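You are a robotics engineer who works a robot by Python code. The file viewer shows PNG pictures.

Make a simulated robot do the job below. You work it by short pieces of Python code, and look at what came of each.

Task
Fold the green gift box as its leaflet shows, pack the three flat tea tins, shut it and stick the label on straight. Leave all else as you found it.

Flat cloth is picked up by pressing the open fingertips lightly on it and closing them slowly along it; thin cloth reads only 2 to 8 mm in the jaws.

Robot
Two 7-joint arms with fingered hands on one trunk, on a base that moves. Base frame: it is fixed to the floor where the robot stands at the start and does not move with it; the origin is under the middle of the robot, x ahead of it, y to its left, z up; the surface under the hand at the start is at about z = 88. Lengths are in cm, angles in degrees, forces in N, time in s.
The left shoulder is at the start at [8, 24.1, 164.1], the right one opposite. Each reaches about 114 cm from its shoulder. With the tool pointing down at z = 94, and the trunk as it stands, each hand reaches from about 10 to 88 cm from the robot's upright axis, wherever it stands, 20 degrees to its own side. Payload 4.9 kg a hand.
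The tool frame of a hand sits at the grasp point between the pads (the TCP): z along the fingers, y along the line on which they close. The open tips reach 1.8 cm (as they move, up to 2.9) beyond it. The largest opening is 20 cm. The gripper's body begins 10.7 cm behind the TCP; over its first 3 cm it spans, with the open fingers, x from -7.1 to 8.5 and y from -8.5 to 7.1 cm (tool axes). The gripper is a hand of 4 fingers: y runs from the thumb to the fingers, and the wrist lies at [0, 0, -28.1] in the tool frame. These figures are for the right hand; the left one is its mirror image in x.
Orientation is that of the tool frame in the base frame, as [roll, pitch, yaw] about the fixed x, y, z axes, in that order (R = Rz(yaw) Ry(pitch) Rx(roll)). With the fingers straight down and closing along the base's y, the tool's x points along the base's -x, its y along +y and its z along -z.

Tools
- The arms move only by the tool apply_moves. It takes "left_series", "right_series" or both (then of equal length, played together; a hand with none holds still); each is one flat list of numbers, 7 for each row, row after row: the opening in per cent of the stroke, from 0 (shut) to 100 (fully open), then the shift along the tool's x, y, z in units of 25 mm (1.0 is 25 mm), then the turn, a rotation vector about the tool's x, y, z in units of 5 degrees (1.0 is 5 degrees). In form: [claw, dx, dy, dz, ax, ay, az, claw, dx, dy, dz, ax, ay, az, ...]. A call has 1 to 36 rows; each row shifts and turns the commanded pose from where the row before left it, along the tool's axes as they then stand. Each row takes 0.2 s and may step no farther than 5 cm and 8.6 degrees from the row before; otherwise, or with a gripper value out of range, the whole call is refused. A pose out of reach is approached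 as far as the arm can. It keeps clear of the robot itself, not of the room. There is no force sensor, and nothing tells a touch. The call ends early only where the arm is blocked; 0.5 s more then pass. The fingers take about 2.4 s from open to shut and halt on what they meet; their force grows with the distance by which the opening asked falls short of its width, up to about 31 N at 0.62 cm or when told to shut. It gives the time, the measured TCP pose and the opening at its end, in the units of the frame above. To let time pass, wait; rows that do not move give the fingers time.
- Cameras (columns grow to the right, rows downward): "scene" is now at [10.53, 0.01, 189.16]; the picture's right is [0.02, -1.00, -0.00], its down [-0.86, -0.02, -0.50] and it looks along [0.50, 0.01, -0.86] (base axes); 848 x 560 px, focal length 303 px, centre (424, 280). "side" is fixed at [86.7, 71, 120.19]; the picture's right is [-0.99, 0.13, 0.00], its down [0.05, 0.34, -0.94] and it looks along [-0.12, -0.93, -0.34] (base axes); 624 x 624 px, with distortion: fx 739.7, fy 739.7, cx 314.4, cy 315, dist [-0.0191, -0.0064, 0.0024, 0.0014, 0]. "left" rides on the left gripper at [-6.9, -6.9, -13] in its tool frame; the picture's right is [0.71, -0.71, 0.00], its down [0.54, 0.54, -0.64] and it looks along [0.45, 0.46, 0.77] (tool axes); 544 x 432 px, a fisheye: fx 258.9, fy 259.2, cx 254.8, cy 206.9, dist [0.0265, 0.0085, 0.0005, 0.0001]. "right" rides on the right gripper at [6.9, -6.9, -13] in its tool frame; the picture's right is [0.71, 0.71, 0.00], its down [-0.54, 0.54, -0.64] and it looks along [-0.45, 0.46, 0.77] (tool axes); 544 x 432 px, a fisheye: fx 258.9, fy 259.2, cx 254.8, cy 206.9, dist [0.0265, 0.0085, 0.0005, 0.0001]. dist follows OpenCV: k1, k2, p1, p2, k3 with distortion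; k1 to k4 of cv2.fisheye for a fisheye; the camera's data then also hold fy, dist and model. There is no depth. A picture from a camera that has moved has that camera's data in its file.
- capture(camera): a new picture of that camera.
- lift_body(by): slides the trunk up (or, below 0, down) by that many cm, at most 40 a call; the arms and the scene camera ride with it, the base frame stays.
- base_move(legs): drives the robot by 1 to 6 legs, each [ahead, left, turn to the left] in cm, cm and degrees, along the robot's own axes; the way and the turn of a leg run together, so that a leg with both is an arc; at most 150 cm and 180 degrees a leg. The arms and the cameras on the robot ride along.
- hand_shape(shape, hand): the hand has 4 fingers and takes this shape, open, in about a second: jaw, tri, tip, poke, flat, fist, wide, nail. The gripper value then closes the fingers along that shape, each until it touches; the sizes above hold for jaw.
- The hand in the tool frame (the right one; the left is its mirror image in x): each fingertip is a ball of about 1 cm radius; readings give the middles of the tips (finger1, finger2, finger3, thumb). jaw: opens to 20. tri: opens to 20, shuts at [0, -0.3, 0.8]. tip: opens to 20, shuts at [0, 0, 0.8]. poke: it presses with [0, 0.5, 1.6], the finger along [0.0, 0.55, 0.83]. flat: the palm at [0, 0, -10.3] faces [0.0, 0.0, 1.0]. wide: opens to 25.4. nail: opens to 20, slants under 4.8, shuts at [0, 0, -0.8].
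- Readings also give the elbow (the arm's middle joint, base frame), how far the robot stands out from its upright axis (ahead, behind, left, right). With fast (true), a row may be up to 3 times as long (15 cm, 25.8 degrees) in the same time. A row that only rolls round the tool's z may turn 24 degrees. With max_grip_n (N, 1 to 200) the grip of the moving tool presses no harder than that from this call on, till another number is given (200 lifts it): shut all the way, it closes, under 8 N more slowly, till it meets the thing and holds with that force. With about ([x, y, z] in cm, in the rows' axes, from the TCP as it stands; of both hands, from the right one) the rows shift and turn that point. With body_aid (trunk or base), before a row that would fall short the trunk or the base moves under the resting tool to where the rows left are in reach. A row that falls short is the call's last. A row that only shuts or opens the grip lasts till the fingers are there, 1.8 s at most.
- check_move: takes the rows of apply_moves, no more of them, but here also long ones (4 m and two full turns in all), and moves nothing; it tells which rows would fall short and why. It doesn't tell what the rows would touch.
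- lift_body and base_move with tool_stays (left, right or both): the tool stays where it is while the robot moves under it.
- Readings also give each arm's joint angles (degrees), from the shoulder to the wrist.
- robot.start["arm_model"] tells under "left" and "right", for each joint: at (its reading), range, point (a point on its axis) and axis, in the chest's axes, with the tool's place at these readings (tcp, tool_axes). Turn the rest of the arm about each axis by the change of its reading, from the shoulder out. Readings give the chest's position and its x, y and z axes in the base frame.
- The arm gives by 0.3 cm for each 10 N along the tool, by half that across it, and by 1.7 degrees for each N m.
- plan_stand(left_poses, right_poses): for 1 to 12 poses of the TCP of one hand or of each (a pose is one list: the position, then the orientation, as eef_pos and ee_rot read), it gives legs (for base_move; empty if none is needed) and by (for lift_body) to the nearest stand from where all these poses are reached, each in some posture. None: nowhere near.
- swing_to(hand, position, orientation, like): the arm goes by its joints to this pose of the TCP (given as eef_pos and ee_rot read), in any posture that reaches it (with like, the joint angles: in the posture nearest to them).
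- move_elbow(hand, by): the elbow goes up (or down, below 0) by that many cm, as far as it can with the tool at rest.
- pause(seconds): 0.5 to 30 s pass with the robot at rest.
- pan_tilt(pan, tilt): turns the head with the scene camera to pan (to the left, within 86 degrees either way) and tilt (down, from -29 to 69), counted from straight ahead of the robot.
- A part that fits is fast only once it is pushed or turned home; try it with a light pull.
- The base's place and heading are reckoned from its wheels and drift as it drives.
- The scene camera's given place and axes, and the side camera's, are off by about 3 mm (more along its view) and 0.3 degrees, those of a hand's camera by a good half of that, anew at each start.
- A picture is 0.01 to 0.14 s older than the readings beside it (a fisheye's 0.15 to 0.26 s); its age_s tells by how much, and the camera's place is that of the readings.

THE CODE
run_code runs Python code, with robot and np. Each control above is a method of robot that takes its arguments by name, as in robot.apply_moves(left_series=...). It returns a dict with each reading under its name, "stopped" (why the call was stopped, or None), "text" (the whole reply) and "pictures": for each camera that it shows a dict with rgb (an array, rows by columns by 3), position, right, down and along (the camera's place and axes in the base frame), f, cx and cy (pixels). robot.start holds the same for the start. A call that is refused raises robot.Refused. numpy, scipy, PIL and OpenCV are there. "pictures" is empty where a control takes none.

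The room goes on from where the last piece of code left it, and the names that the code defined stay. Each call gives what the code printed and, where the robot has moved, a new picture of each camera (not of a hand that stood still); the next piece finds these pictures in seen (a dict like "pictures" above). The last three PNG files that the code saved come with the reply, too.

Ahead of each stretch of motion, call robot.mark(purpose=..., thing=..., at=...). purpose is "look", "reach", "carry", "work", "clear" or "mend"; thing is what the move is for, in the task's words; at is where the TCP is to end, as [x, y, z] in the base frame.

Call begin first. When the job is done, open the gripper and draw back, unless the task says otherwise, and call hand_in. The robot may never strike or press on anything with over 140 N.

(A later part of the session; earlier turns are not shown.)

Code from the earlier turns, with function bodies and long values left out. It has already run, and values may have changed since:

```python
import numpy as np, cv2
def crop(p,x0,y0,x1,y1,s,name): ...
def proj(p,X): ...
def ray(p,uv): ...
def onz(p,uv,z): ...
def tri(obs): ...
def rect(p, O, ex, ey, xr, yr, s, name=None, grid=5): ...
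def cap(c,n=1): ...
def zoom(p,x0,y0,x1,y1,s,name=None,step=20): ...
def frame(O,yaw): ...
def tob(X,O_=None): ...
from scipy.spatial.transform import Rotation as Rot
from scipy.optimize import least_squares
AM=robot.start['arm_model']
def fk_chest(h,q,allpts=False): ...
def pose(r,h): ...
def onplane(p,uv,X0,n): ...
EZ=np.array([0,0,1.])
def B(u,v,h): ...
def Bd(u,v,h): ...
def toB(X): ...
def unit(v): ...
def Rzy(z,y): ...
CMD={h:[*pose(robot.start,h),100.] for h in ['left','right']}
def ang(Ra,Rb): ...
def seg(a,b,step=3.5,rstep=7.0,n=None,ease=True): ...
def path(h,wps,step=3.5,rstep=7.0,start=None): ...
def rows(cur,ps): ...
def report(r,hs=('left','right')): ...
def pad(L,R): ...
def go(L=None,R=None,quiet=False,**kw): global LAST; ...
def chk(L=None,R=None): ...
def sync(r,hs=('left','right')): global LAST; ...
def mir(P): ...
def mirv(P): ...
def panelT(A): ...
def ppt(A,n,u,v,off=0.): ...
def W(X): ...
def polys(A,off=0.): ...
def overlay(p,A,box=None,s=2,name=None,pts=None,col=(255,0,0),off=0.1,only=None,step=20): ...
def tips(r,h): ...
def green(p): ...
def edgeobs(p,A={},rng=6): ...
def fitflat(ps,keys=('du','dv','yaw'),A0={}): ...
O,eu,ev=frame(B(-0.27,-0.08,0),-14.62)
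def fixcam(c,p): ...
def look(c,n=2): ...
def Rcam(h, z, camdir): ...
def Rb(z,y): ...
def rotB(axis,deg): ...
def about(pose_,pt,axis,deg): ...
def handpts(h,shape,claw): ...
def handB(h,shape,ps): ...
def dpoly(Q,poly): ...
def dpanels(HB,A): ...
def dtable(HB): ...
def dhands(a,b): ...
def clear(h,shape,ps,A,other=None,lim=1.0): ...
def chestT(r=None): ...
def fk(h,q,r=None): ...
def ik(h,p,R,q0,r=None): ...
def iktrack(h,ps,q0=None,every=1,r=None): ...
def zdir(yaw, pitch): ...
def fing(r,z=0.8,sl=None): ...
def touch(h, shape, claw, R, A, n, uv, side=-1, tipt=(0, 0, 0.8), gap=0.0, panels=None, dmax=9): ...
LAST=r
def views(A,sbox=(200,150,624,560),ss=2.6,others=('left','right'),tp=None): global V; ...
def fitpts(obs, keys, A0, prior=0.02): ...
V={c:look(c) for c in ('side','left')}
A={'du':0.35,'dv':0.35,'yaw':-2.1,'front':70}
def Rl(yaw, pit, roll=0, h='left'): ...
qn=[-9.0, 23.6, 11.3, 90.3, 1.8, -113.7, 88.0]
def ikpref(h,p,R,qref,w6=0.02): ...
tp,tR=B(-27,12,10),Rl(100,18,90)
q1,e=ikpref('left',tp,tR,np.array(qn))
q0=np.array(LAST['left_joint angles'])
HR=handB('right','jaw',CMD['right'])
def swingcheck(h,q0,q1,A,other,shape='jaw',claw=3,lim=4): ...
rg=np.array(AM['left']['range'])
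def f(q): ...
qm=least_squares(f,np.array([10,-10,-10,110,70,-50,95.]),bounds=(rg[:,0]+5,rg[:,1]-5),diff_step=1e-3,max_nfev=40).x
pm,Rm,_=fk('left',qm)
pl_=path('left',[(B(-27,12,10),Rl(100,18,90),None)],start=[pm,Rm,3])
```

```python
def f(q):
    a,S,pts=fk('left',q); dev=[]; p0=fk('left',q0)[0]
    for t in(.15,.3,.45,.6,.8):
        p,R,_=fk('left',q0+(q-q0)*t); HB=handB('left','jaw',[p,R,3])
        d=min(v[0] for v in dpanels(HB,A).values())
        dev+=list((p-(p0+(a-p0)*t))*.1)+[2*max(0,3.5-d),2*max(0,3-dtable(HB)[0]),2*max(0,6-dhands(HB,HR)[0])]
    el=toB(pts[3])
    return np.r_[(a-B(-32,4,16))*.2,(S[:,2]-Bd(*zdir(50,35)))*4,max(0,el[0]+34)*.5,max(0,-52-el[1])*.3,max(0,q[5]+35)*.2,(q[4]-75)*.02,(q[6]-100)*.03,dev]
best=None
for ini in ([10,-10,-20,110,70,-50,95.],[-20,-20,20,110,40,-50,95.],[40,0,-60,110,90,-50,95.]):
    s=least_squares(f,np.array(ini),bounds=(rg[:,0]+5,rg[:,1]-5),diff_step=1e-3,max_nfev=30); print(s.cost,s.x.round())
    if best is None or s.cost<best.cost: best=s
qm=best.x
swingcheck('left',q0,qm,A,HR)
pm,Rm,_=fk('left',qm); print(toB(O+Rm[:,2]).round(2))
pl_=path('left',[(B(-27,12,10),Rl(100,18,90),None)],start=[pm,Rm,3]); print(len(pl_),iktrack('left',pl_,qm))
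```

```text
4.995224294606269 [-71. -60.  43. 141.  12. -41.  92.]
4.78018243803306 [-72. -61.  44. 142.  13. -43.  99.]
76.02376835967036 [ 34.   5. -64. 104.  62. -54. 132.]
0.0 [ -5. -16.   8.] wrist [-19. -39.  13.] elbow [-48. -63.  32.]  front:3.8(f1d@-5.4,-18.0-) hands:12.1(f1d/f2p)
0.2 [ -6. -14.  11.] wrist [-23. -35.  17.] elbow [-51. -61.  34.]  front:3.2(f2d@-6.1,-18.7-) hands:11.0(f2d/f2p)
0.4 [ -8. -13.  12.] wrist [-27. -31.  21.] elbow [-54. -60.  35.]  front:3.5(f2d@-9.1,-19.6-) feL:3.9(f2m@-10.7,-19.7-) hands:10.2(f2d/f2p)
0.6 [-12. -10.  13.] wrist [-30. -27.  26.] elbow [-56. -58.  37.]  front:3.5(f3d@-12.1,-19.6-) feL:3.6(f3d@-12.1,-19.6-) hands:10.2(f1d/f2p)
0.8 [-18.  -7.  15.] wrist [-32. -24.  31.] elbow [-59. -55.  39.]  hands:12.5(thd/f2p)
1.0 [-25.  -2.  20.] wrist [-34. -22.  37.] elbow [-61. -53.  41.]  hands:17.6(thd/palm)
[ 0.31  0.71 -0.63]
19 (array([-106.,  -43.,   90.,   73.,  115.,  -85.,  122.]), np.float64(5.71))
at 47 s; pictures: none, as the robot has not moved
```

```python
for tp,tR in [(B(-18,-10,14),Rl(35,28,15)),(B(-22,-4,15),Rl(40,28,30)),(B(-25,2,15),Rl(45,28,40))]:
    def g(q):
        a,S,pts=fk('left',q); el=toB(pts[3])
        return np.r_[(a-tp)*3,Rot.from_matrix(S.T@tR).as_rotvec()*90,(el[0]+33)*.1,max(0,q[5]+10)]
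    qm=least_squares(g,np.array([0,-35,-10,115,80,-35,70.]),bounds=(rg[:,0]+3,rg[:,1]-3)).x; print(qm.round())
    swingcheck('left',q0,qm,A,HR)
    pm,Rm,_=fk('left',qm)
    pl_=path('left',[(B(-27,12,10),Rl(100,18,90),None)],start=[pm,Rm,3]); print(len(pl_),iktrack('left',pl_,qm))
```

```text
[-15. -47.  17. 135.  58. -42.  96.]
0.0 [ -5. -16.   8.] wrist [-19. -39.  13.] elbow [-48. -63.  32.]  front:3.8(f1d@-5.4,-18.0-) hands:12.1(f1d/f2p)
0.2 [ -6. -13.  10.] wrist [-21. -36.  16.] elbow [-45. -65.  32.]  front:1.6(f2d@-6.4,-17.2-) feL:3.7(f2m@-8.5,-16.8-) hands:9.7(f1d/f2p)
0.4 [ -8. -11.  11.] wrist [-23. -33.  18.] elbow [-42. -67.  32.]  front:1.6(f2d@-9.7,-17.7-) feL:2.0(f2m@-10.3,-17.6-) hands:8.4(f1d/f2p)
0.6 [-11.  -9.  13.] wrist [-26. -31.  21.] elbow [-39. -69.  32.]  front:2.7(f2d@-12.4,-18.6+) feL:2.8(f2m@-13.1,-18.5+) hands:8.9(f1d/f2p)
0.8 [-14.  -9.  13.] wrist [-29. -30.  24.] elbow [-36. -70.  32.]  feL:4.0(f2d@-15.8,-19.5+) hands:10.8(thd/f2p)
1.0 [-18. -10.  14.] wrist [-32. -30.  27.] elbow [-33. -72.  32.]  hands:14.2(thd/f2p)
11 (array([-106.,  -43.,   90.,   73.,  115.,  -85.,  122.]), np.float64(5.71))
[-17. -35.  28. 130.  65. -57. 108.]
0.0 [ -5. -16.   8.] wrist [-19. -39.  13.] elbow [-48. -63.  32.]  front:3.8(f1d@-5.4,-18.0-) hands:12.1(f1d/f2p)
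0.2 [ -6. -11.   9.] wrist [-21. -34.  16.] elbow [-45. -64.  31.]  front:-0.1(f2d@-6.8,-16.0-) feL:2.3(f2m@-9.7,-15.9-) hands:7.5(f1d/f2p)
0.4 [-8. -7. 11.] wrist [-24. -29.  18.] elbow [-42. -65.  30.]  front:0.6(f2m@-12.7,-16.2+) feL:0.3(f2p@-13.4,-16.2-) hands:4.9(f2d/f2p)
0.6 [-12.  -4.  13.] wrist [-28. -25.  21.] elbow [-39. -65.  28.]  front:3.7(f3m@-10.8,-19.3+) feL:2.5(f2p@-17.1,-17.0+) hands:5.7(f3d/f2p)
0.8 [-16.  -3.  14.] wrist [-33. -23.  25.] elbow [-36. -65.  27.]  hands:9.6(f3d/f2p)
1.0 [-22.  -4.  15.] wrist [-38. -23.  28.] elbow [-33. -64.  26.]  hands:15.2(thd/palm)
10 (array([  36.,   31.,  -23.,   53.,   77., -114.,  117.]), np.float64(0.01))
[-24. -24.  41. 122.  68. -69. 114.]
0.0 [ -5. -16.   8.] wrist [-19. -39.  13.] elbow [-48. -63.  32.]  front:3.8(f1d@-5.4,-18.0-) hands:12.1(f1d/f2p)
0.2 [-5. -9.  9.] wrist [-21. -31.  15.] elbow [-44. -62.  30.]  front:-0.8(f2m@-7.8,-14.4+) feL:1.0(f2m@-10.2,-14.6-) hands:5.5(f1d/f2p)
0.4 [-8. -3. 10.] wrist [-24. -25.  18.] elbow [-41. -61.  27.]  front:0.6(f3p@-7.6,-16.8+) feL:-0.1(f2p@-15.5,-15.4+) hands:1.8(thd/f2p)
0.6 [-12.   1.  12.] wrist [-30. -19.  21.] elbow [-38. -60.  26.]  feL:3.9(palm@-20.4,-19.2+) hands:4.3(f3d/f2p)
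0.8 [-18.   3.  13.] wrist [-36. -16.  24.] elbow [-35. -58.  24.]  hands:9.8(f3d/palm)
1.0 [-25.   2.  15.] wrist [-43. -16.  28.] elbow [-33. -56.  23.]  hands:16.4(f3d/palm)
9 (array([  36.,   31.,  -23.,   53.,   77., -114.,  117.]), np.float64(0.01))
at 47 s; pictures: none, as the robot has not moved
```

```python
tail=[(B(-27,12,10),Rl(100,18,90),None),(B(-8,10,12),Rl(115,20,90),None),(B(-4,0,5),Rl(135,30,90),None),(B(-4,-4,5),Rl(140,38,90),None)]
def chkw(h,wps,start=None):
    a={h+'_series':rows(CMD[h],[[np.array(w[0]),w[1],CMD[h][2] if w[2] is None else w[2]] for w in wps])}
    r=robot.check_move(**a); return r['text'].split('\n')[0]
for name,w in dict(
 a=[(B(-12,-12,14),Rl(25,30,10),None),(B(-24,4,15),Rl(30,45,40),None)],
 b=[(B(-10,-14,13),Rl(45,28,0),None),(B(-18,4,16),Rl(60,35,40),None)],
 c=[(B(-20,-14,12),Rl(0,25,0),None),(B(-28,10,14),Rl(10,40,30),None)],
 d=[(B(-14,-12,14),Rl(15,15,0),None),(B(-26,14,14),Rl(20,20,30),None)],
 e=[(B(-14,-12,14),Rl(15,30,0),None),(B(-26,14,14),Rl(20,60,30),None)],
).items(): print(name,chkw('left',w+tail))
```

```text
a every row is in reach
b every row is in reach
c every row is in reach
d every row is in reach
e every row is in reach
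at 47 s; pictures: scene, side
```

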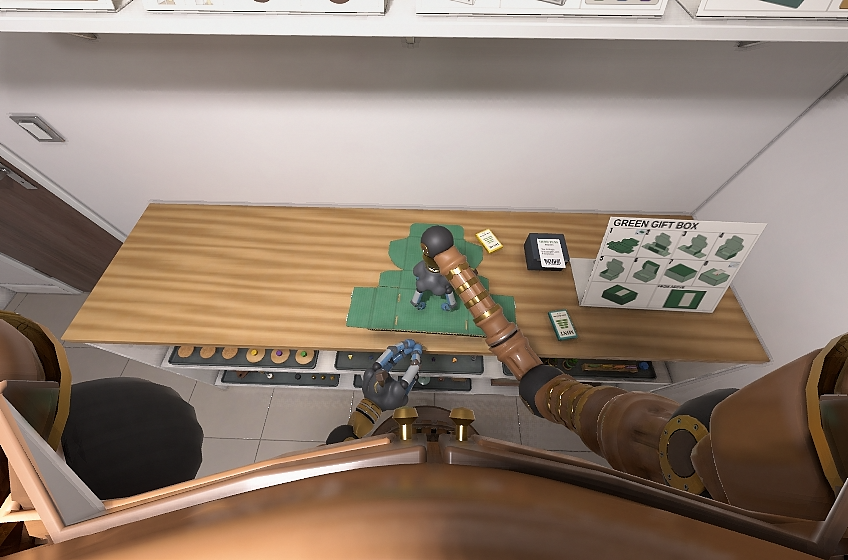

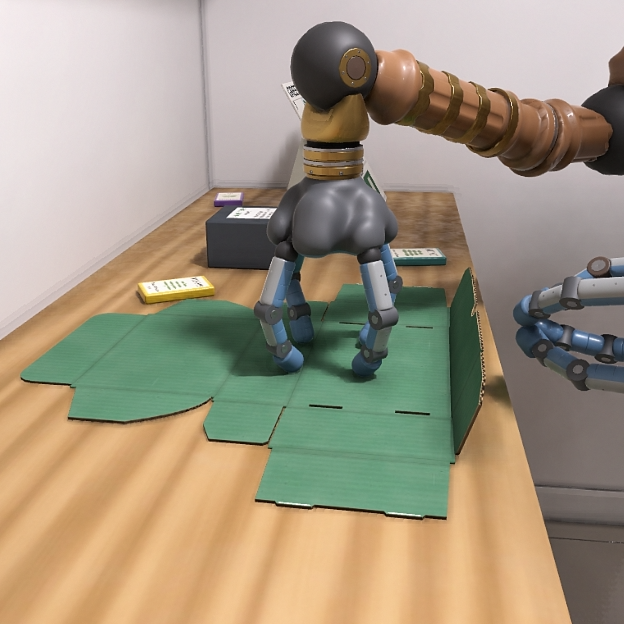

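```python
Rv_L=Rcam('left',(0,0,-1),(-1,0,0))
for name,w in dict(a=[(B(-12,-13,14),Rl(30,28,10),None),(B(-24,3,15),Rl(45,38,45),None)],b=[(B(-10,-14,13),Rl(45,28,0),None),(B(-20,4,16),Rl(60,35,40),None)]).items():
    pl_=path('left',w+tail[:1],step=3.2)
    more=path('left',tail[1:]+[(B(-20,-8,15),Rcam('left',(0,0,-1),(0,1,0)),None),(B(-10,-8,5),Rv_L,None)],start=pl_[-1],step=12,rstep=30)
    print(name,len(pl_),len(more),chkw('left',pl_+more))
    for x in pl_[::2]: print(toB(x[0]).round(),clear('left','jaw',x,A,HR,3))
```

```text
a 19 11 left hand would fall short: row 27, 28, 29, 30 (row 27: joint 6, 7 at its end (1 is at the shoulder); short by 2.9 cm and 11.0 degrees; another posture of the arm reaches the last pose; with body_aid the robot looks for a place from which the rows are in reach)
[ -7. -14.   9.]  hands:11.3(f1d/f2p)
[-10. -13.  12.]  hands:12.0(f1d/f2p)
[-14. -11.  14.]  hands:11.8(thd/f2p)
[-17.  -6.  14.]  hands:11.6(thd/f2p)
[-21.  -2.  15.]  hands:12.9(thd/palm)
[-24.   3.  15.]  hands:15.4(f3d/palm)
[-25.   5.  14.]  hands:16.1(f3d/palm)
[-26.   8.  12.]  hands:17.0(f3d/palm)
[-26.  10.  11.]  hands:18.1(f3d/palm)
[-27.  12.  10.]  hands:19.0(thd/f3p)
b 19 11 left hand would fall short: row 27, 28, 29, 30 (row 27: joint 6, 7 at its end (1 is at the shoulder); short by 2.9 cm and 11.0 degrees; another posture of the arm reaches the last pose; with body_aid the robot looks for a place from which the rows are in reach)
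[ -6. -15.   9.]  hands:11.4(f1d/f2p)
[ -9. -14.  12.]  hands:11.9(f1d/f2p)
[-11. -11.  13.]  hands:10.9(f1d/f2p)
[-14.  -6.  14.]  hands:9.4(thd/f2p)
[-17.  -1.  15.]  hands:9.5(thd/palm)
[-20.   4.  16.]  hands:11.6(f3d/palm)
[-22.   6.  14.]  hands:13.2(thd/palm)
[-23.   8.  13.]  hands:15.1(thd/palm)
[-25.  10.  12.]  hands:17.2(f3d/palm)
[-27.  12.  10.]  hands:19.0(thd/f3p)
at 47 s; pictures: scene, side
```

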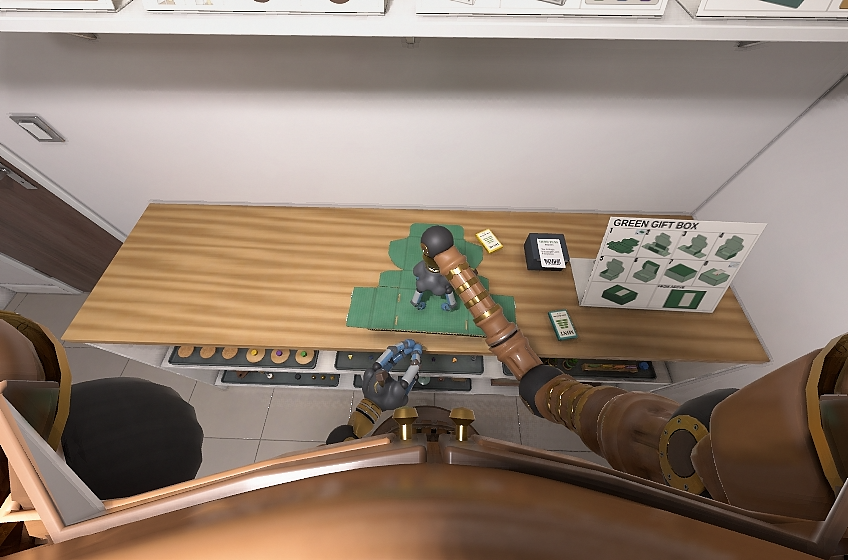

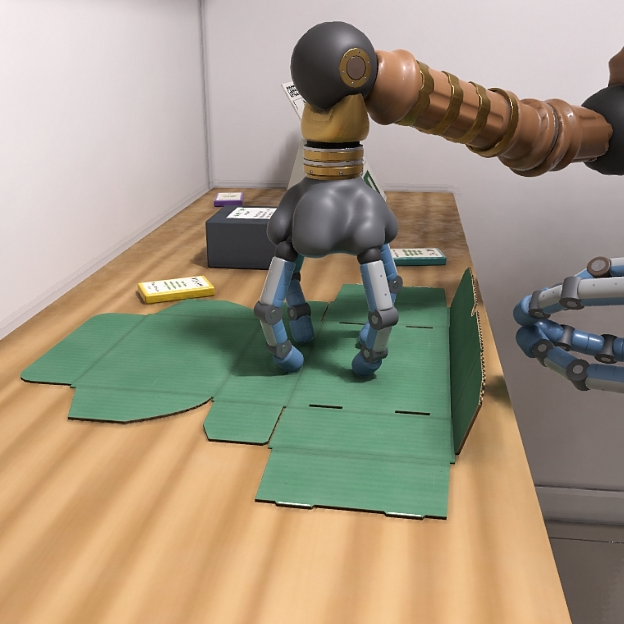

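```python
tail=[(B(-27,10,10),Rl(100,18,-90),None),(B(-8,10,12),Rl(115,20,-90),None),(B(-4,0,5),Rl(135,30,-90),None),(B(-4,-4,5),Rl(140,38,-90),None)]
Rv_L=Rcam('left',(0,0,-1),(0,-1,0))
for name,w in dict(a=[(B(-12,-13,14),Rl(30,28,-10),None),(B(-24,3,15),Rl(45,38,-45),None)],b=[(B(-10,-14,13),Rl(45,28,0),None),(B(-20,4,16),Rl(60,32,-40),None)]).items():
    pl_=path('left',w+tail[:1],step=3.2)
    more=path('left',tail[1:]+[(B(-20,-8,12),Rv_L,None),(B(-10,-8,5),Rv_L,None)],start=pl_[-1],step=12,rstep=30)
    print(name,len(pl_),len(more),chkw('left',pl_+more))
    print([clear('left','jaw',x,A,HR,3) for x in pl_[::3]])
Rh0=Rcam('right',(0,0,-1),(1,0,0))
pr_=path('right',[(B(0.4,4.8,2.9),None,None,dict(n=1)),(B(0.3,-2,2.8),Rh0,None,dict(n=3)),(B(0.3,-11.9,2.75),Rh0,None,dict(n=10)),(B(0.3,-11.8,1.7),Rh0,None,dict(n=2))])
pt=[about(pr_[-1],(0,-12.7,0),(1,0,0),a) for a in np.linspace(2.5,25,10)]
print(len(pr_),chkw('right',pr_+pt))
```

```text
a 24 10 every row is in reach
[' front:3.0(f2d@-7.1,-17.4-) hands:11.3(f1d/f2p)', ' hands:12.8(f1d/f2p)', ' hands:11.5(thd/f2p)', ' hands:13.9(thd/palm)', ' hands:15.9(thd/palm)', ' hands:16.6(f1d/palm)', ' hands:17.3(f1d/palm)', ' hands:18.3(f1d/palm)']
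b 23 10 left hand would fall short: row 22, 23, 24, 25, 26, 27, 28, 29 (row 22: joint 1 at its end (1 is at the shoulder); short by 1.1 cm and 8.0 degrees; another posture of the arm reaches the last pose; with body_aid the robot looks for a place from which the rows are in reach)
[' hands:11.4(f1d/f2p)', ' hands:12.3(f1d/f2p)', ' hands:9.6(f1d/f2p)', ' hands:9.9(thd/palm)', ' hands:12.1(thd/palm)', ' hands:14.0(f1d/palm)', ' hands:16.0(f1d/palm)', ' hands:18.3(f1d/palm)']
16 every row is in reach
at 47 s; pictures: scene, side
```

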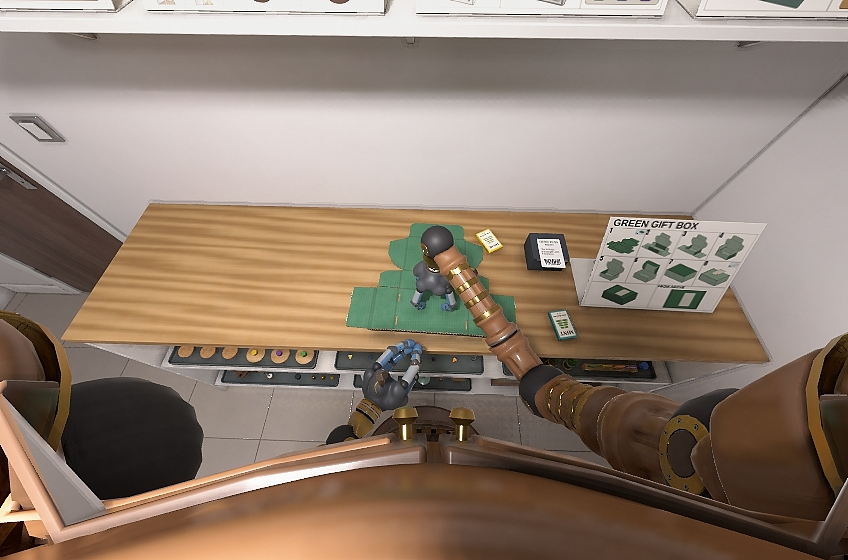

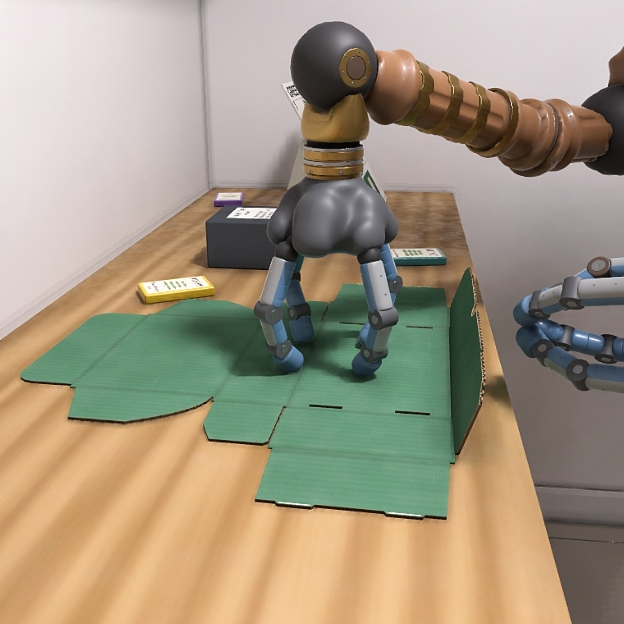

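```python
pl_=path('left',[(B(-12,-13,14),Rl(30,28,-10),None),(B(-24,3,15),Rl(45,38,-45),None)]+tail[:1],step=3.2)
pr_=[list(CMD['right'])]*9+path('right',[(B(0.4,4.8,2.9),None,None,dict(n=1)),(B(0.3,-2,2.8),Rh0,None,dict(n=3)),(B(0.3,-11.9,2.75),Rh0,None,dict(n=11))])
robot.mark(purpose='work',thing='green gift box: draw it to the table edge by its front wall',at=pr_[-1][0].round(1).tolist())
r=go(pl_,pr_)
A=dict(A,dv=-8.4,yaw=0,du=0.3)
views(A,(250,150,624,560))
```

```text
left tcp [-27.11   9.9   10.03] err [-0.11 -0.1   0.03] rot err 0.3 gap 0.6 jaw q [42.3, 26.7, -27.8, 60.6, 79.4, -115.5, -60.5]
right tcp [  0.36 -11.84   2.74] err [ 0.06  0.06 -0.01] rot err 0.4 gap 8.0 jaw q [21.4, -14.8, -49.3, 119.5, -11.6, -109.1, -110.7]
t 53.9 stopped None chest [22.07, 12.93, 153.09]
at 54 s; pictures: scene, right, left, side, a.png, b.png, c.png
```

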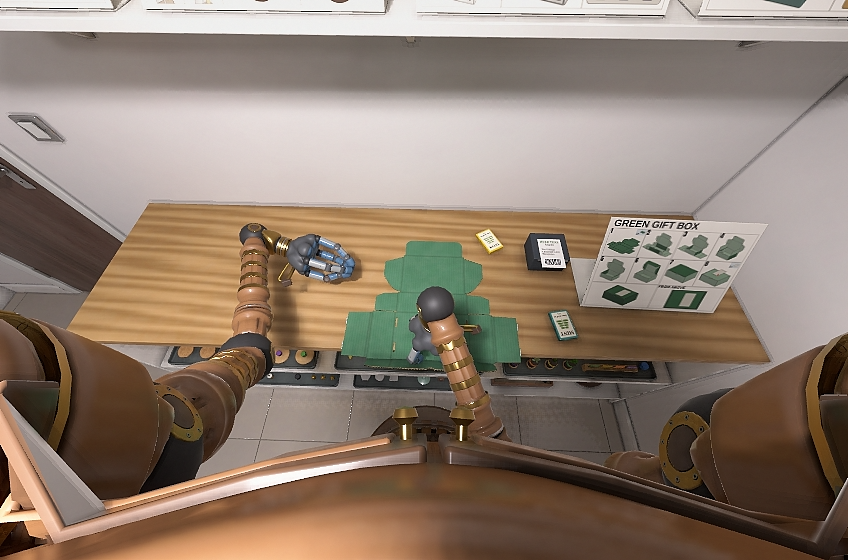

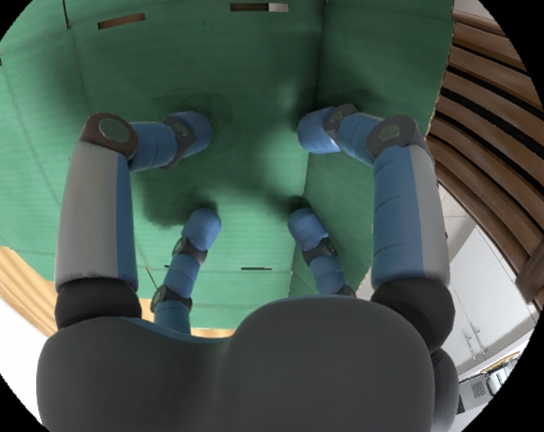

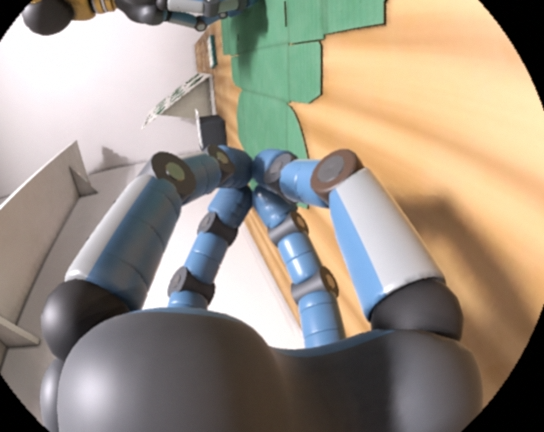

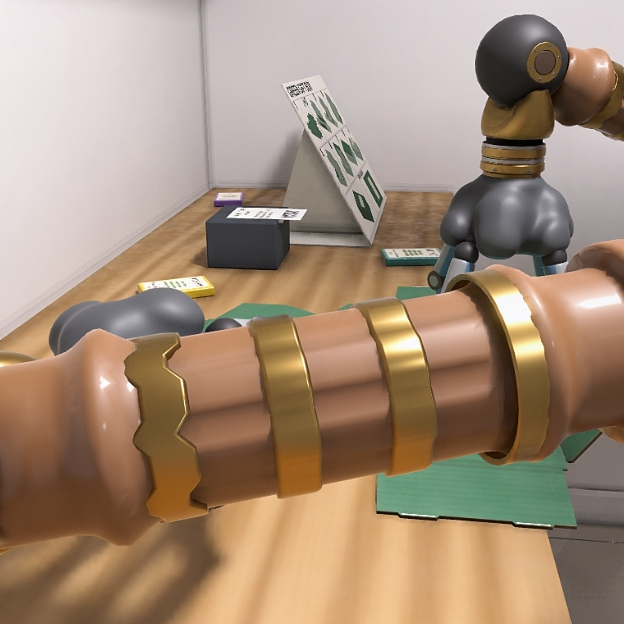

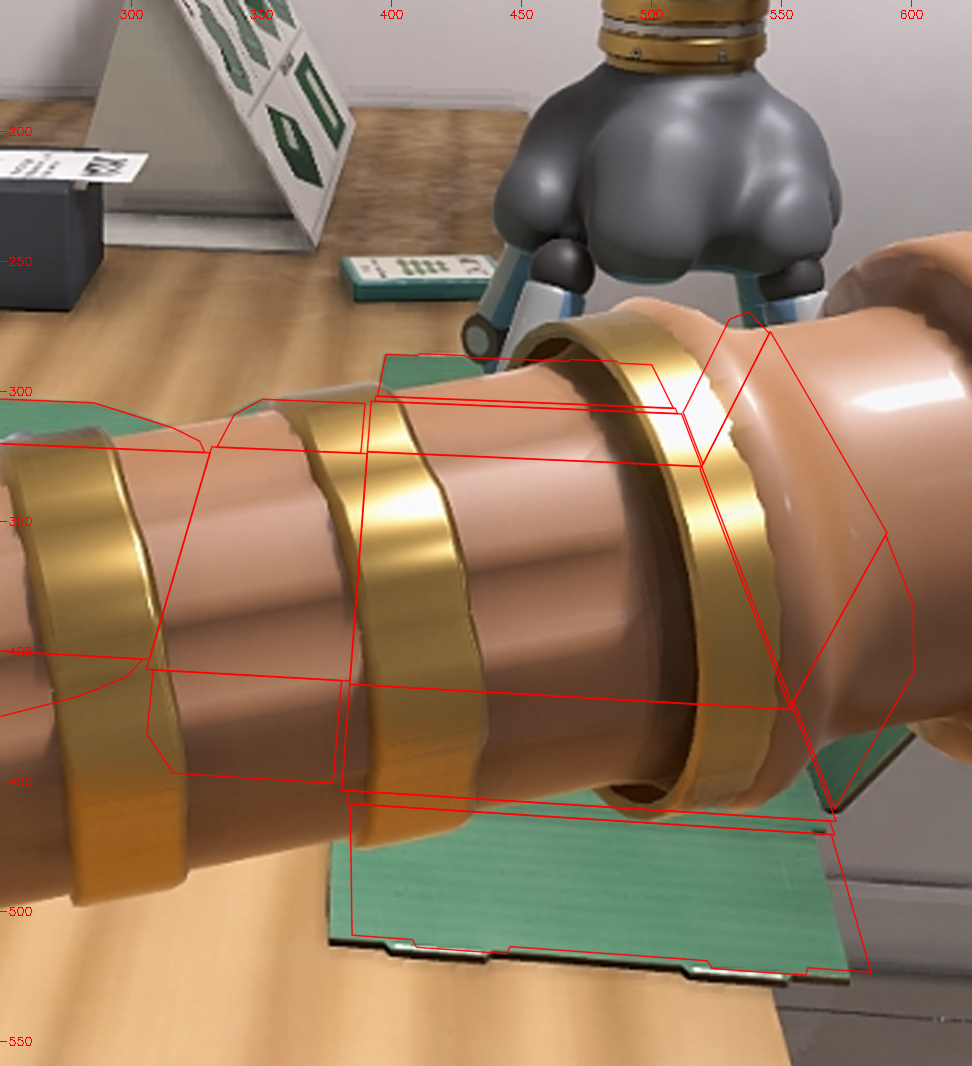

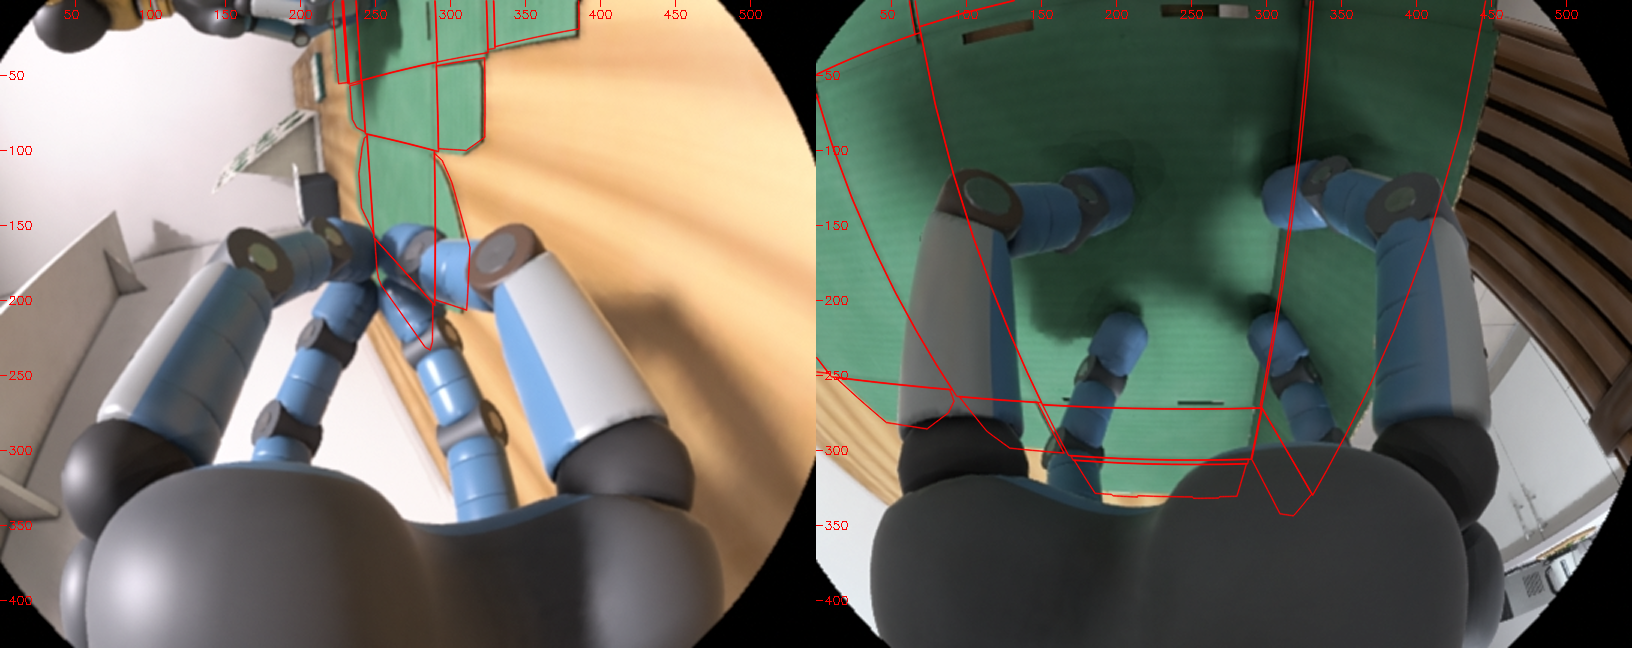

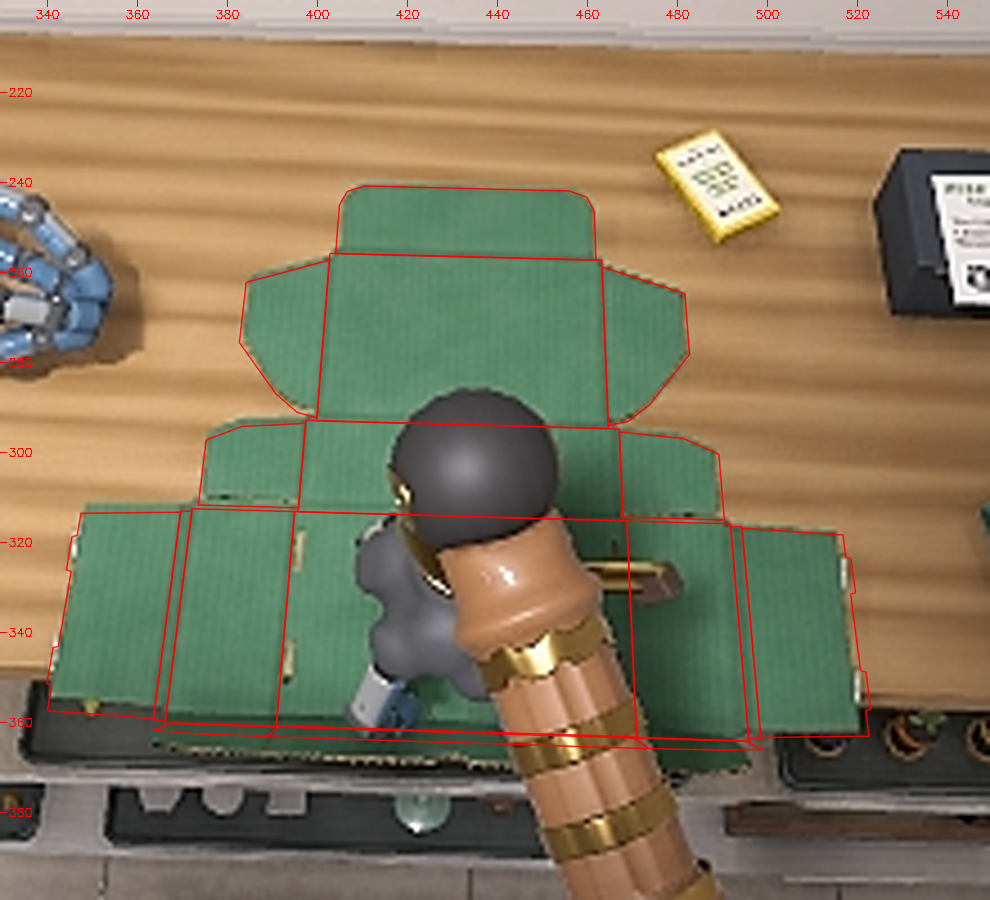

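```python
A=dict(A,dv=-8.1,yaw=-0.4,du=0.2)
pr_=path('right',[(B(0.3,-11.6,1.65),Rh0,None,dict(n=2))])
hold0=pr_[-1]
pt=[about(hold0,(0,-12.7,0),(1,0,0),a) for a in np.linspace(2.5,25,10)]
robot.mark(purpose='work',thing='green gift box: tip it to raise the back wall',at=pt[-1][0].round(1).tolist())
r=go(R=pr_+pt)
def tipA(A,beta):
    d=A['dv']+12.7; b=np.radians(beta); return dict(A,rx=beta,dv=-12.7+d*np.cos(b),dh=d*np.sin(b))
At=tipA(A,25)
views(dict(At,back=-15,lid=-8),(0,100,624,560),1.9)
```

```text
right tcp [  0.37 -12.67   2.5 ] err [ 0.07 -0.27  0.54] rot err 0.5 gap 7.98 jaw q [-3.7, -27.5, -32.7, 125.4, -27.2, -80.1, -103.6]
t 57.2 stopped None chest [21.92, 13.03, 153.18]
at 57 s; pictures: scene, right, side, a.png, b.png, c.png
```

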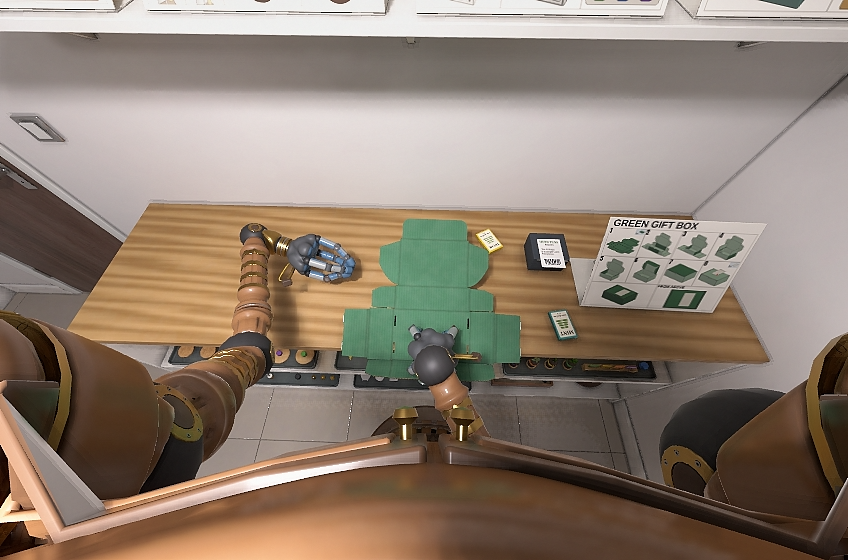

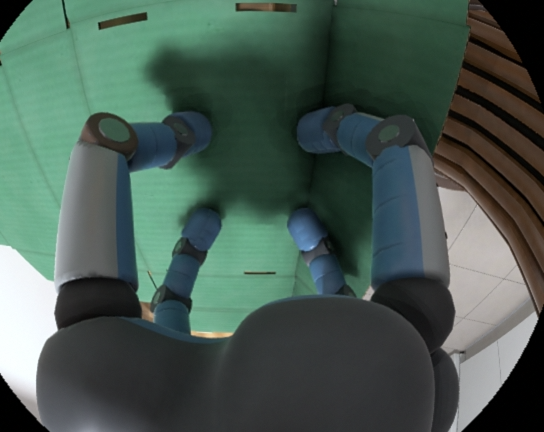

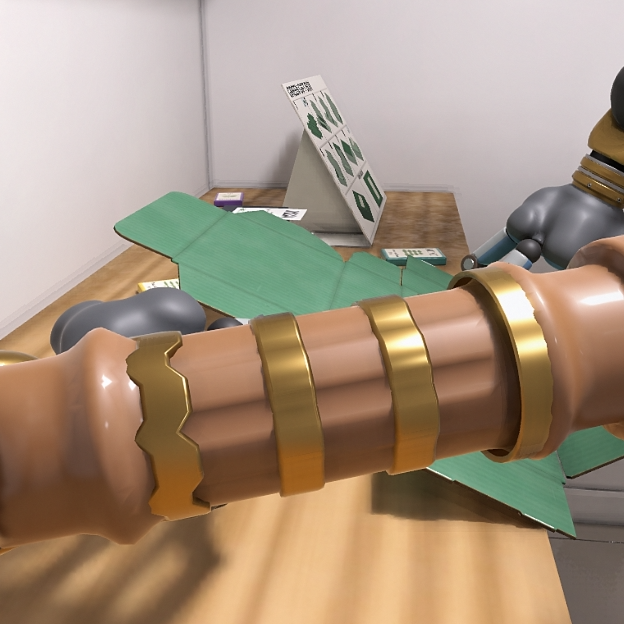

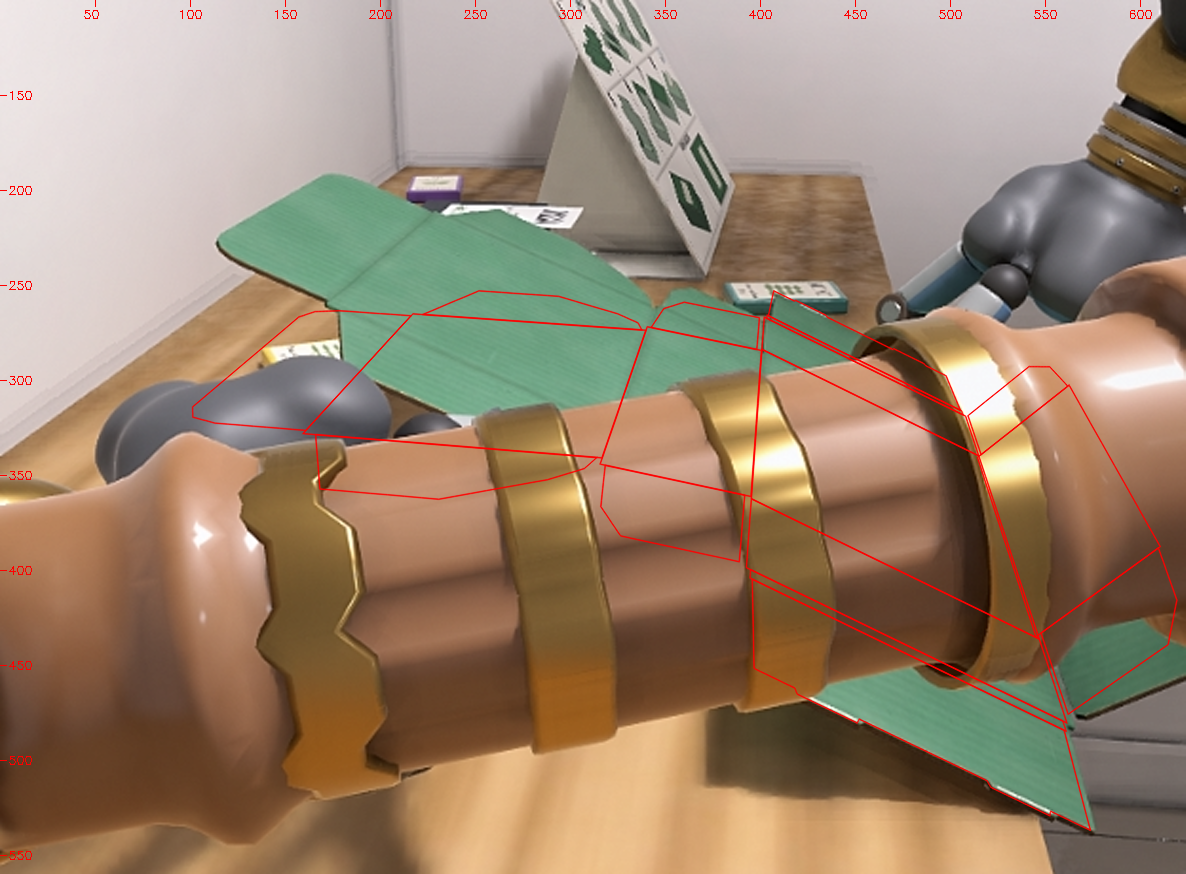

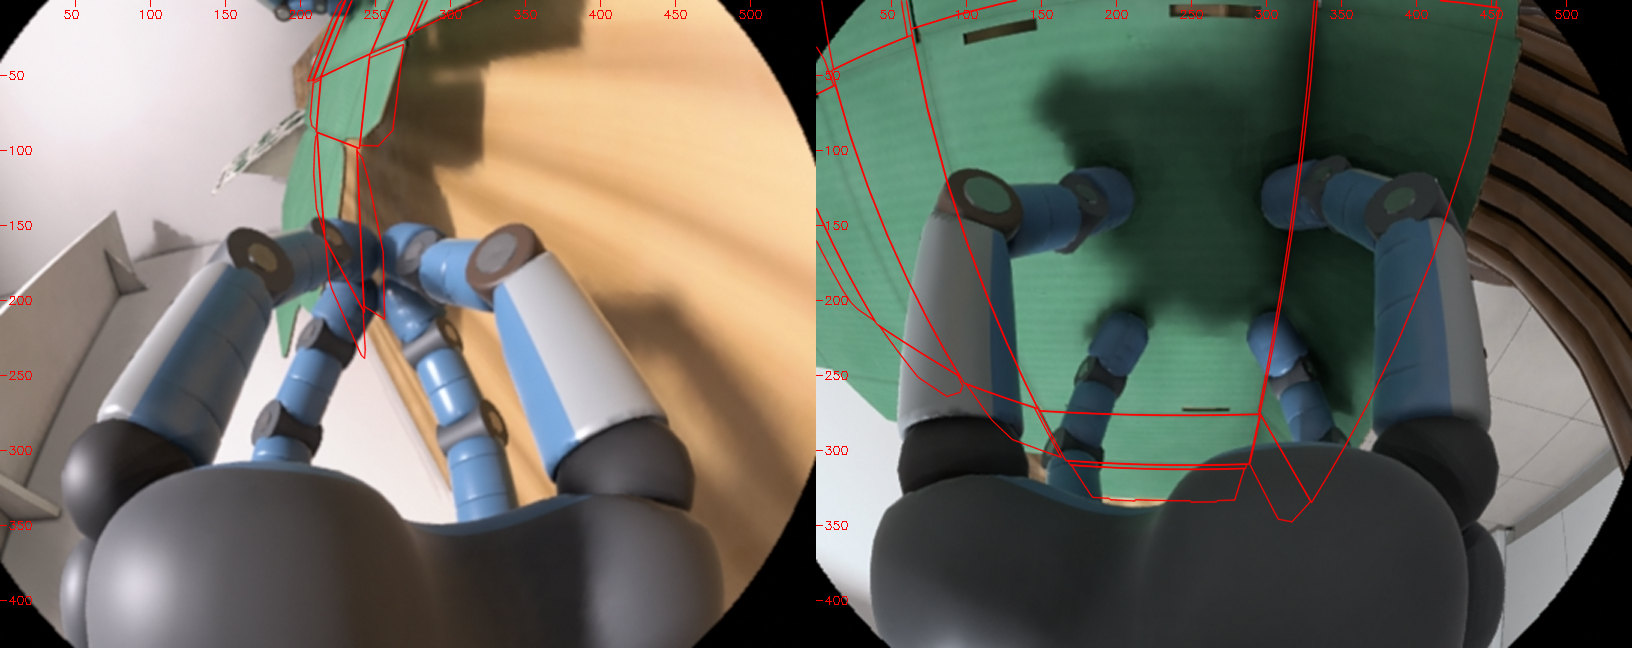

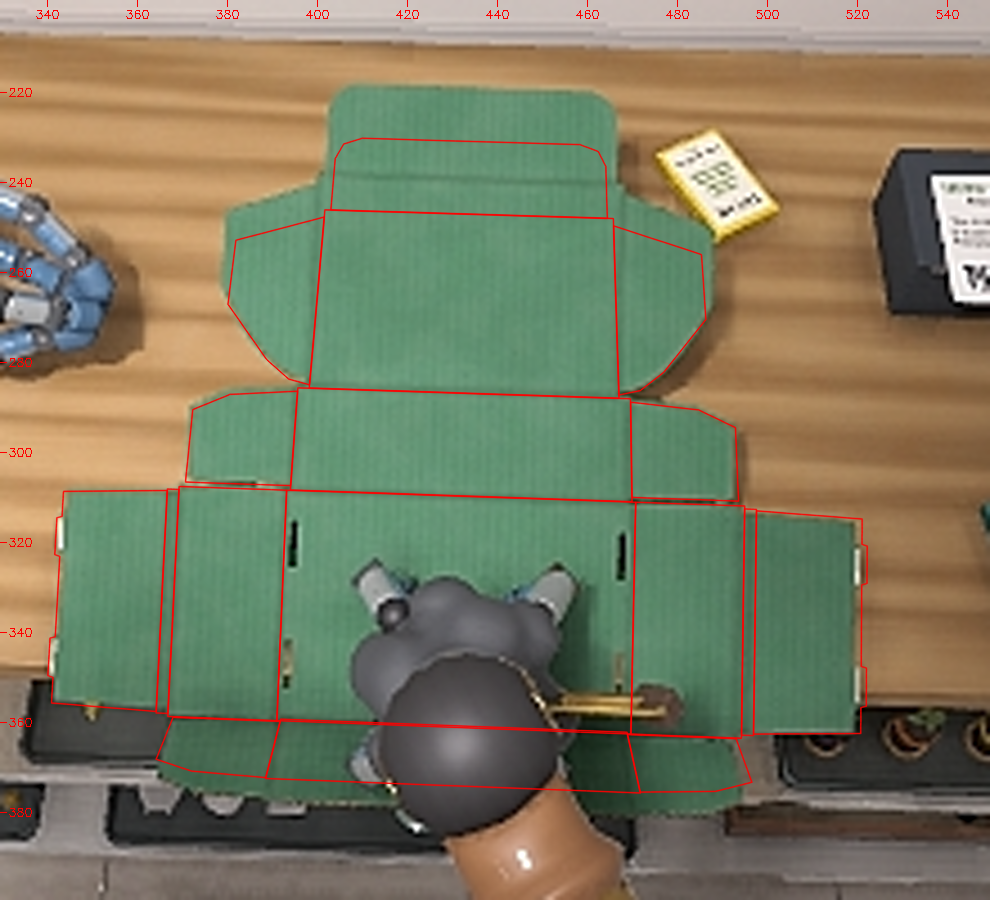

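```python
sd=V['side']
At=fitpts([(sd,'tuck',(-9.8,36.2),(114,229)),(sd,'tuck',(9.8,36.2),(175,191.5)),(sd,'tuck',(-10.35,30.05),(171,259)),(sd,'flL',(-17.2,27.1),(179,286)),(sd,'lid',(10.8,15.05),(344,262))],['back','lid'],At); print(At)
A0=dict(A)
def wallangle(HB,A,lo=-10):
    # smallest back angle at which wall, lid, flaps and ears clear the hand (hand behind them)
    for th in np.arange(150,lo,-1.):
        d=dpanels(HB,dict(A,back=th)); m=min((d[n][0],n) for n in('back','lid','flL','beL','tuck','flR','beR'))
        if m[0]<=0: return th,m[1],d[m[1]][1],d[m[1]][2][:2].round(1)
    return None
W1=[(B(-20,13,7.0),Rl(100,12,-90)),(B(-12,14,6.3),Rl(103,10,-90)),(B(-7,13,6.2),Rl(107,10,-90)),(B(-5,10,6.3),Rl(113,13,-90)),(B(-4,7.5,6.0),Rl(121,17,-90)),(B(-3.5,5,5.6),Rl(130,22,-90)),(B(-3,2.5,5.4),Rl(137,27,-90)),(B(-3,0.5,5.3),Rl(141,32,-90)),(B(-3,-1.2,5.0),Rl(143,37,-90)),(B(-3,-2.4,4.6),Rl(145,42,-90))]
HR=handB('right','jaw',[hold0[0]+.5*EZ,Rh0,40])
for p,R in W1:
    HB=handB('left','jaw',[p,R,3]); d=dpanels(HB,At)
    print(toB(p).round(1),'tipped: %.1f'%min(v[0] for v in d.values()),'flat:',wallangle(HB,A0),'table %.1f'%dtable(HB)[0],'R %.1f'%dhands(HB,HR)[0])
print(chkw('left',[(p,R,None) for p,R in W1]))
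```

```text
resid [-0.8 -0.3  2.4 -1.4  1.5 -2.4  0.7  6.7  0.  -2.5]
{'du': 0.2, 'dv': np.float64(-8.53098417963141), 'yaw': -0.4, 'front': 70, 'rx': 25, 'dh': np.float64(1.9440440040072173), 'back': -0.24, 'lid': -2.52}
[-20.  13.   7.] tipped: 2.7 flat: None table 3.0 R 20.6
[-12.   14.    6.3] tipped: -1.0 flat: (np.float64(46.0), 'flL', np.str_('f1p'), array([-17. ,  23.4])) table 1.9 R 17.6
[-7.  13.   6.2] tipped: -1.3 flat: (np.float64(48.0), 'flL', np.str_('f1p'), array([-17.4,  24.6])) table 1.8 R 15.4
[-5.  10.   6.3] tipped: -1.6 flat: (np.float64(56.0), 'lid', np.str_('f1p'), array([-10.2,  21.3])) table 2.5 R 12.3
[-4.   7.5  6. ] tipped: -2.3 flat: (np.float64(64.0), 'lid', np.str_('f1p'), array([-9.1, 20.2])) table 2.8 R 9.8
[-3.5  5.   5.6] tipped: -3.7 flat: (np.float64(73.0), 'lid', np.str_('f1p'), array([-8.4, 19.1])) table 2.9 R 7.4
[-3.   2.5  5.4] tipped: -3.0 flat: (np.float64(88.0), 'back', np.str_('f1d'), array([-4.3, 14.8])) table 2.9 R 4.9
[-3.   0.5  5.3] tipped: -2.0 flat: (np.float64(108.0), 'back', np.str_('f1d'), array([-3.2, 13.2])) table 2.9 R 2.9
[-3.  -1.2  5. ] tipped: -2.2 flat: (np.float64(129.0), 'back', np.str_('thd'), array([-3.9, 11.5])) table 2.7 R 1.2
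[-3.  -2.4  4.6] tipped: -2.2 flat: (np.float64(145.0), 'back', np.str_('thd'), array([-4. , 11.6])) table 2.3 R -0.0
every row is in reach
at 57 s; pictures: scene, side
```

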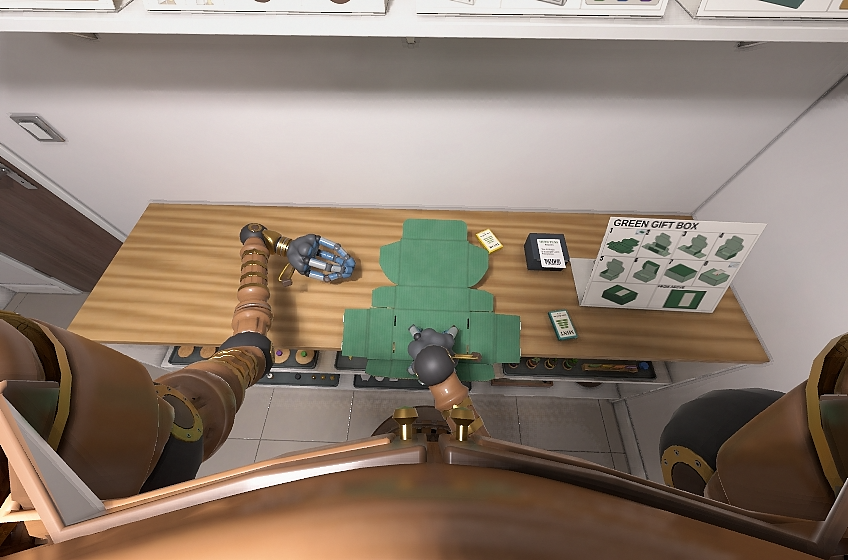

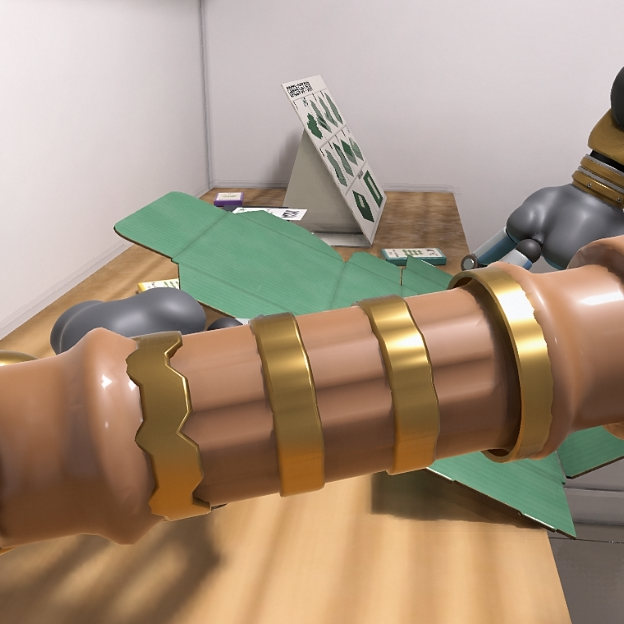

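```python
ent=path('left',[(B(-23,15,6.0),Rl(100,12,-90),None),(B(-14,15.5,5.3),Rl(102,10,-90),None),(B(-5.5,14.5,5.4),Rl(106,10,-90),None)],step=2.6)
for x in ent: print(toB(x[0]).round(1),clear('left','jaw',x,At,None,1.5))
robot.mark(purpose='reach',thing='lid and back wall of the green gift box',at=ent[-1][0].round(1).tolist())
r=go(L=ent,quiet=True)
un=[about(hold0,(0,-12.7,0),(1,0,0),a) for a in np.linspace(22,0,9)]
l2=path('left',[(B(-4.8,11,5.8),Rl(112,13,-90),None,dict(n=9)),(*W1[4],None),(*W1[5],None),(*W1[6],None)],step=1.3,rstep=4)
robot.mark(purpose='work',thing='back wall of the green gift box',at=l2[-1][0].round(1).tolist())
r=go(l2,un)
views(dict(A,back=88),(150,50,624,560),2.3)
```

```text
[-25.7  11.7   8.7] 
[-24.3  13.3   7.3] 
[-23.  15.   6.] 
[-20.8  15.1   5.8] 
[-18.5  15.2   5.7]  table:1.4(palm)
[-16.2  15.4   5.5]  table:1.1(palm)
[-14.   15.5   5.3]  flL:1.2(f1p@-19.0,22.5-) table:0.9(palm)
[-11.9  15.3   5.3]  flL:0.3(f1p@-18.0,22.7-) table:0.9(palm)
[-9.8 15.   5.3]  flL:-0.1(f1p@-17.0,22.8-) table:0.9(palm)
[-7.6 14.8  5.4]  lid:1.1(f1m@-11.9,22.1-) flL:-0.6(f1p@-17.0,23.3-) table:0.9(palm)
[-5.5 14.5  5.4]  lid:0.1(f1p@-10.7,22.0-) flL:-1.3(palm@-17.1,26.8-) table:1.0(palm)
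left tcp [-3.07  2.41  5.65] err [-0.07 -0.09  0.25] rot err 0.3 gap 0.66 jaw q [22.4, 29.9, -48.9, 61.3, 79.5, -111.2, -65.8]
right tcp [  0.44 -11.47   2.2 ] err [0.14 0.13 0.55] rot err 0.2 gap 8.05 jaw q [4.2, -11.0, -35.8, 118.5, -6.9, -109.1, -105.2]
t 64.2 stopped None chest [22.12, 12.8, 153.03]
at 64 s; pictures: scene, right, left, side, a.png, b.png, c.png
```

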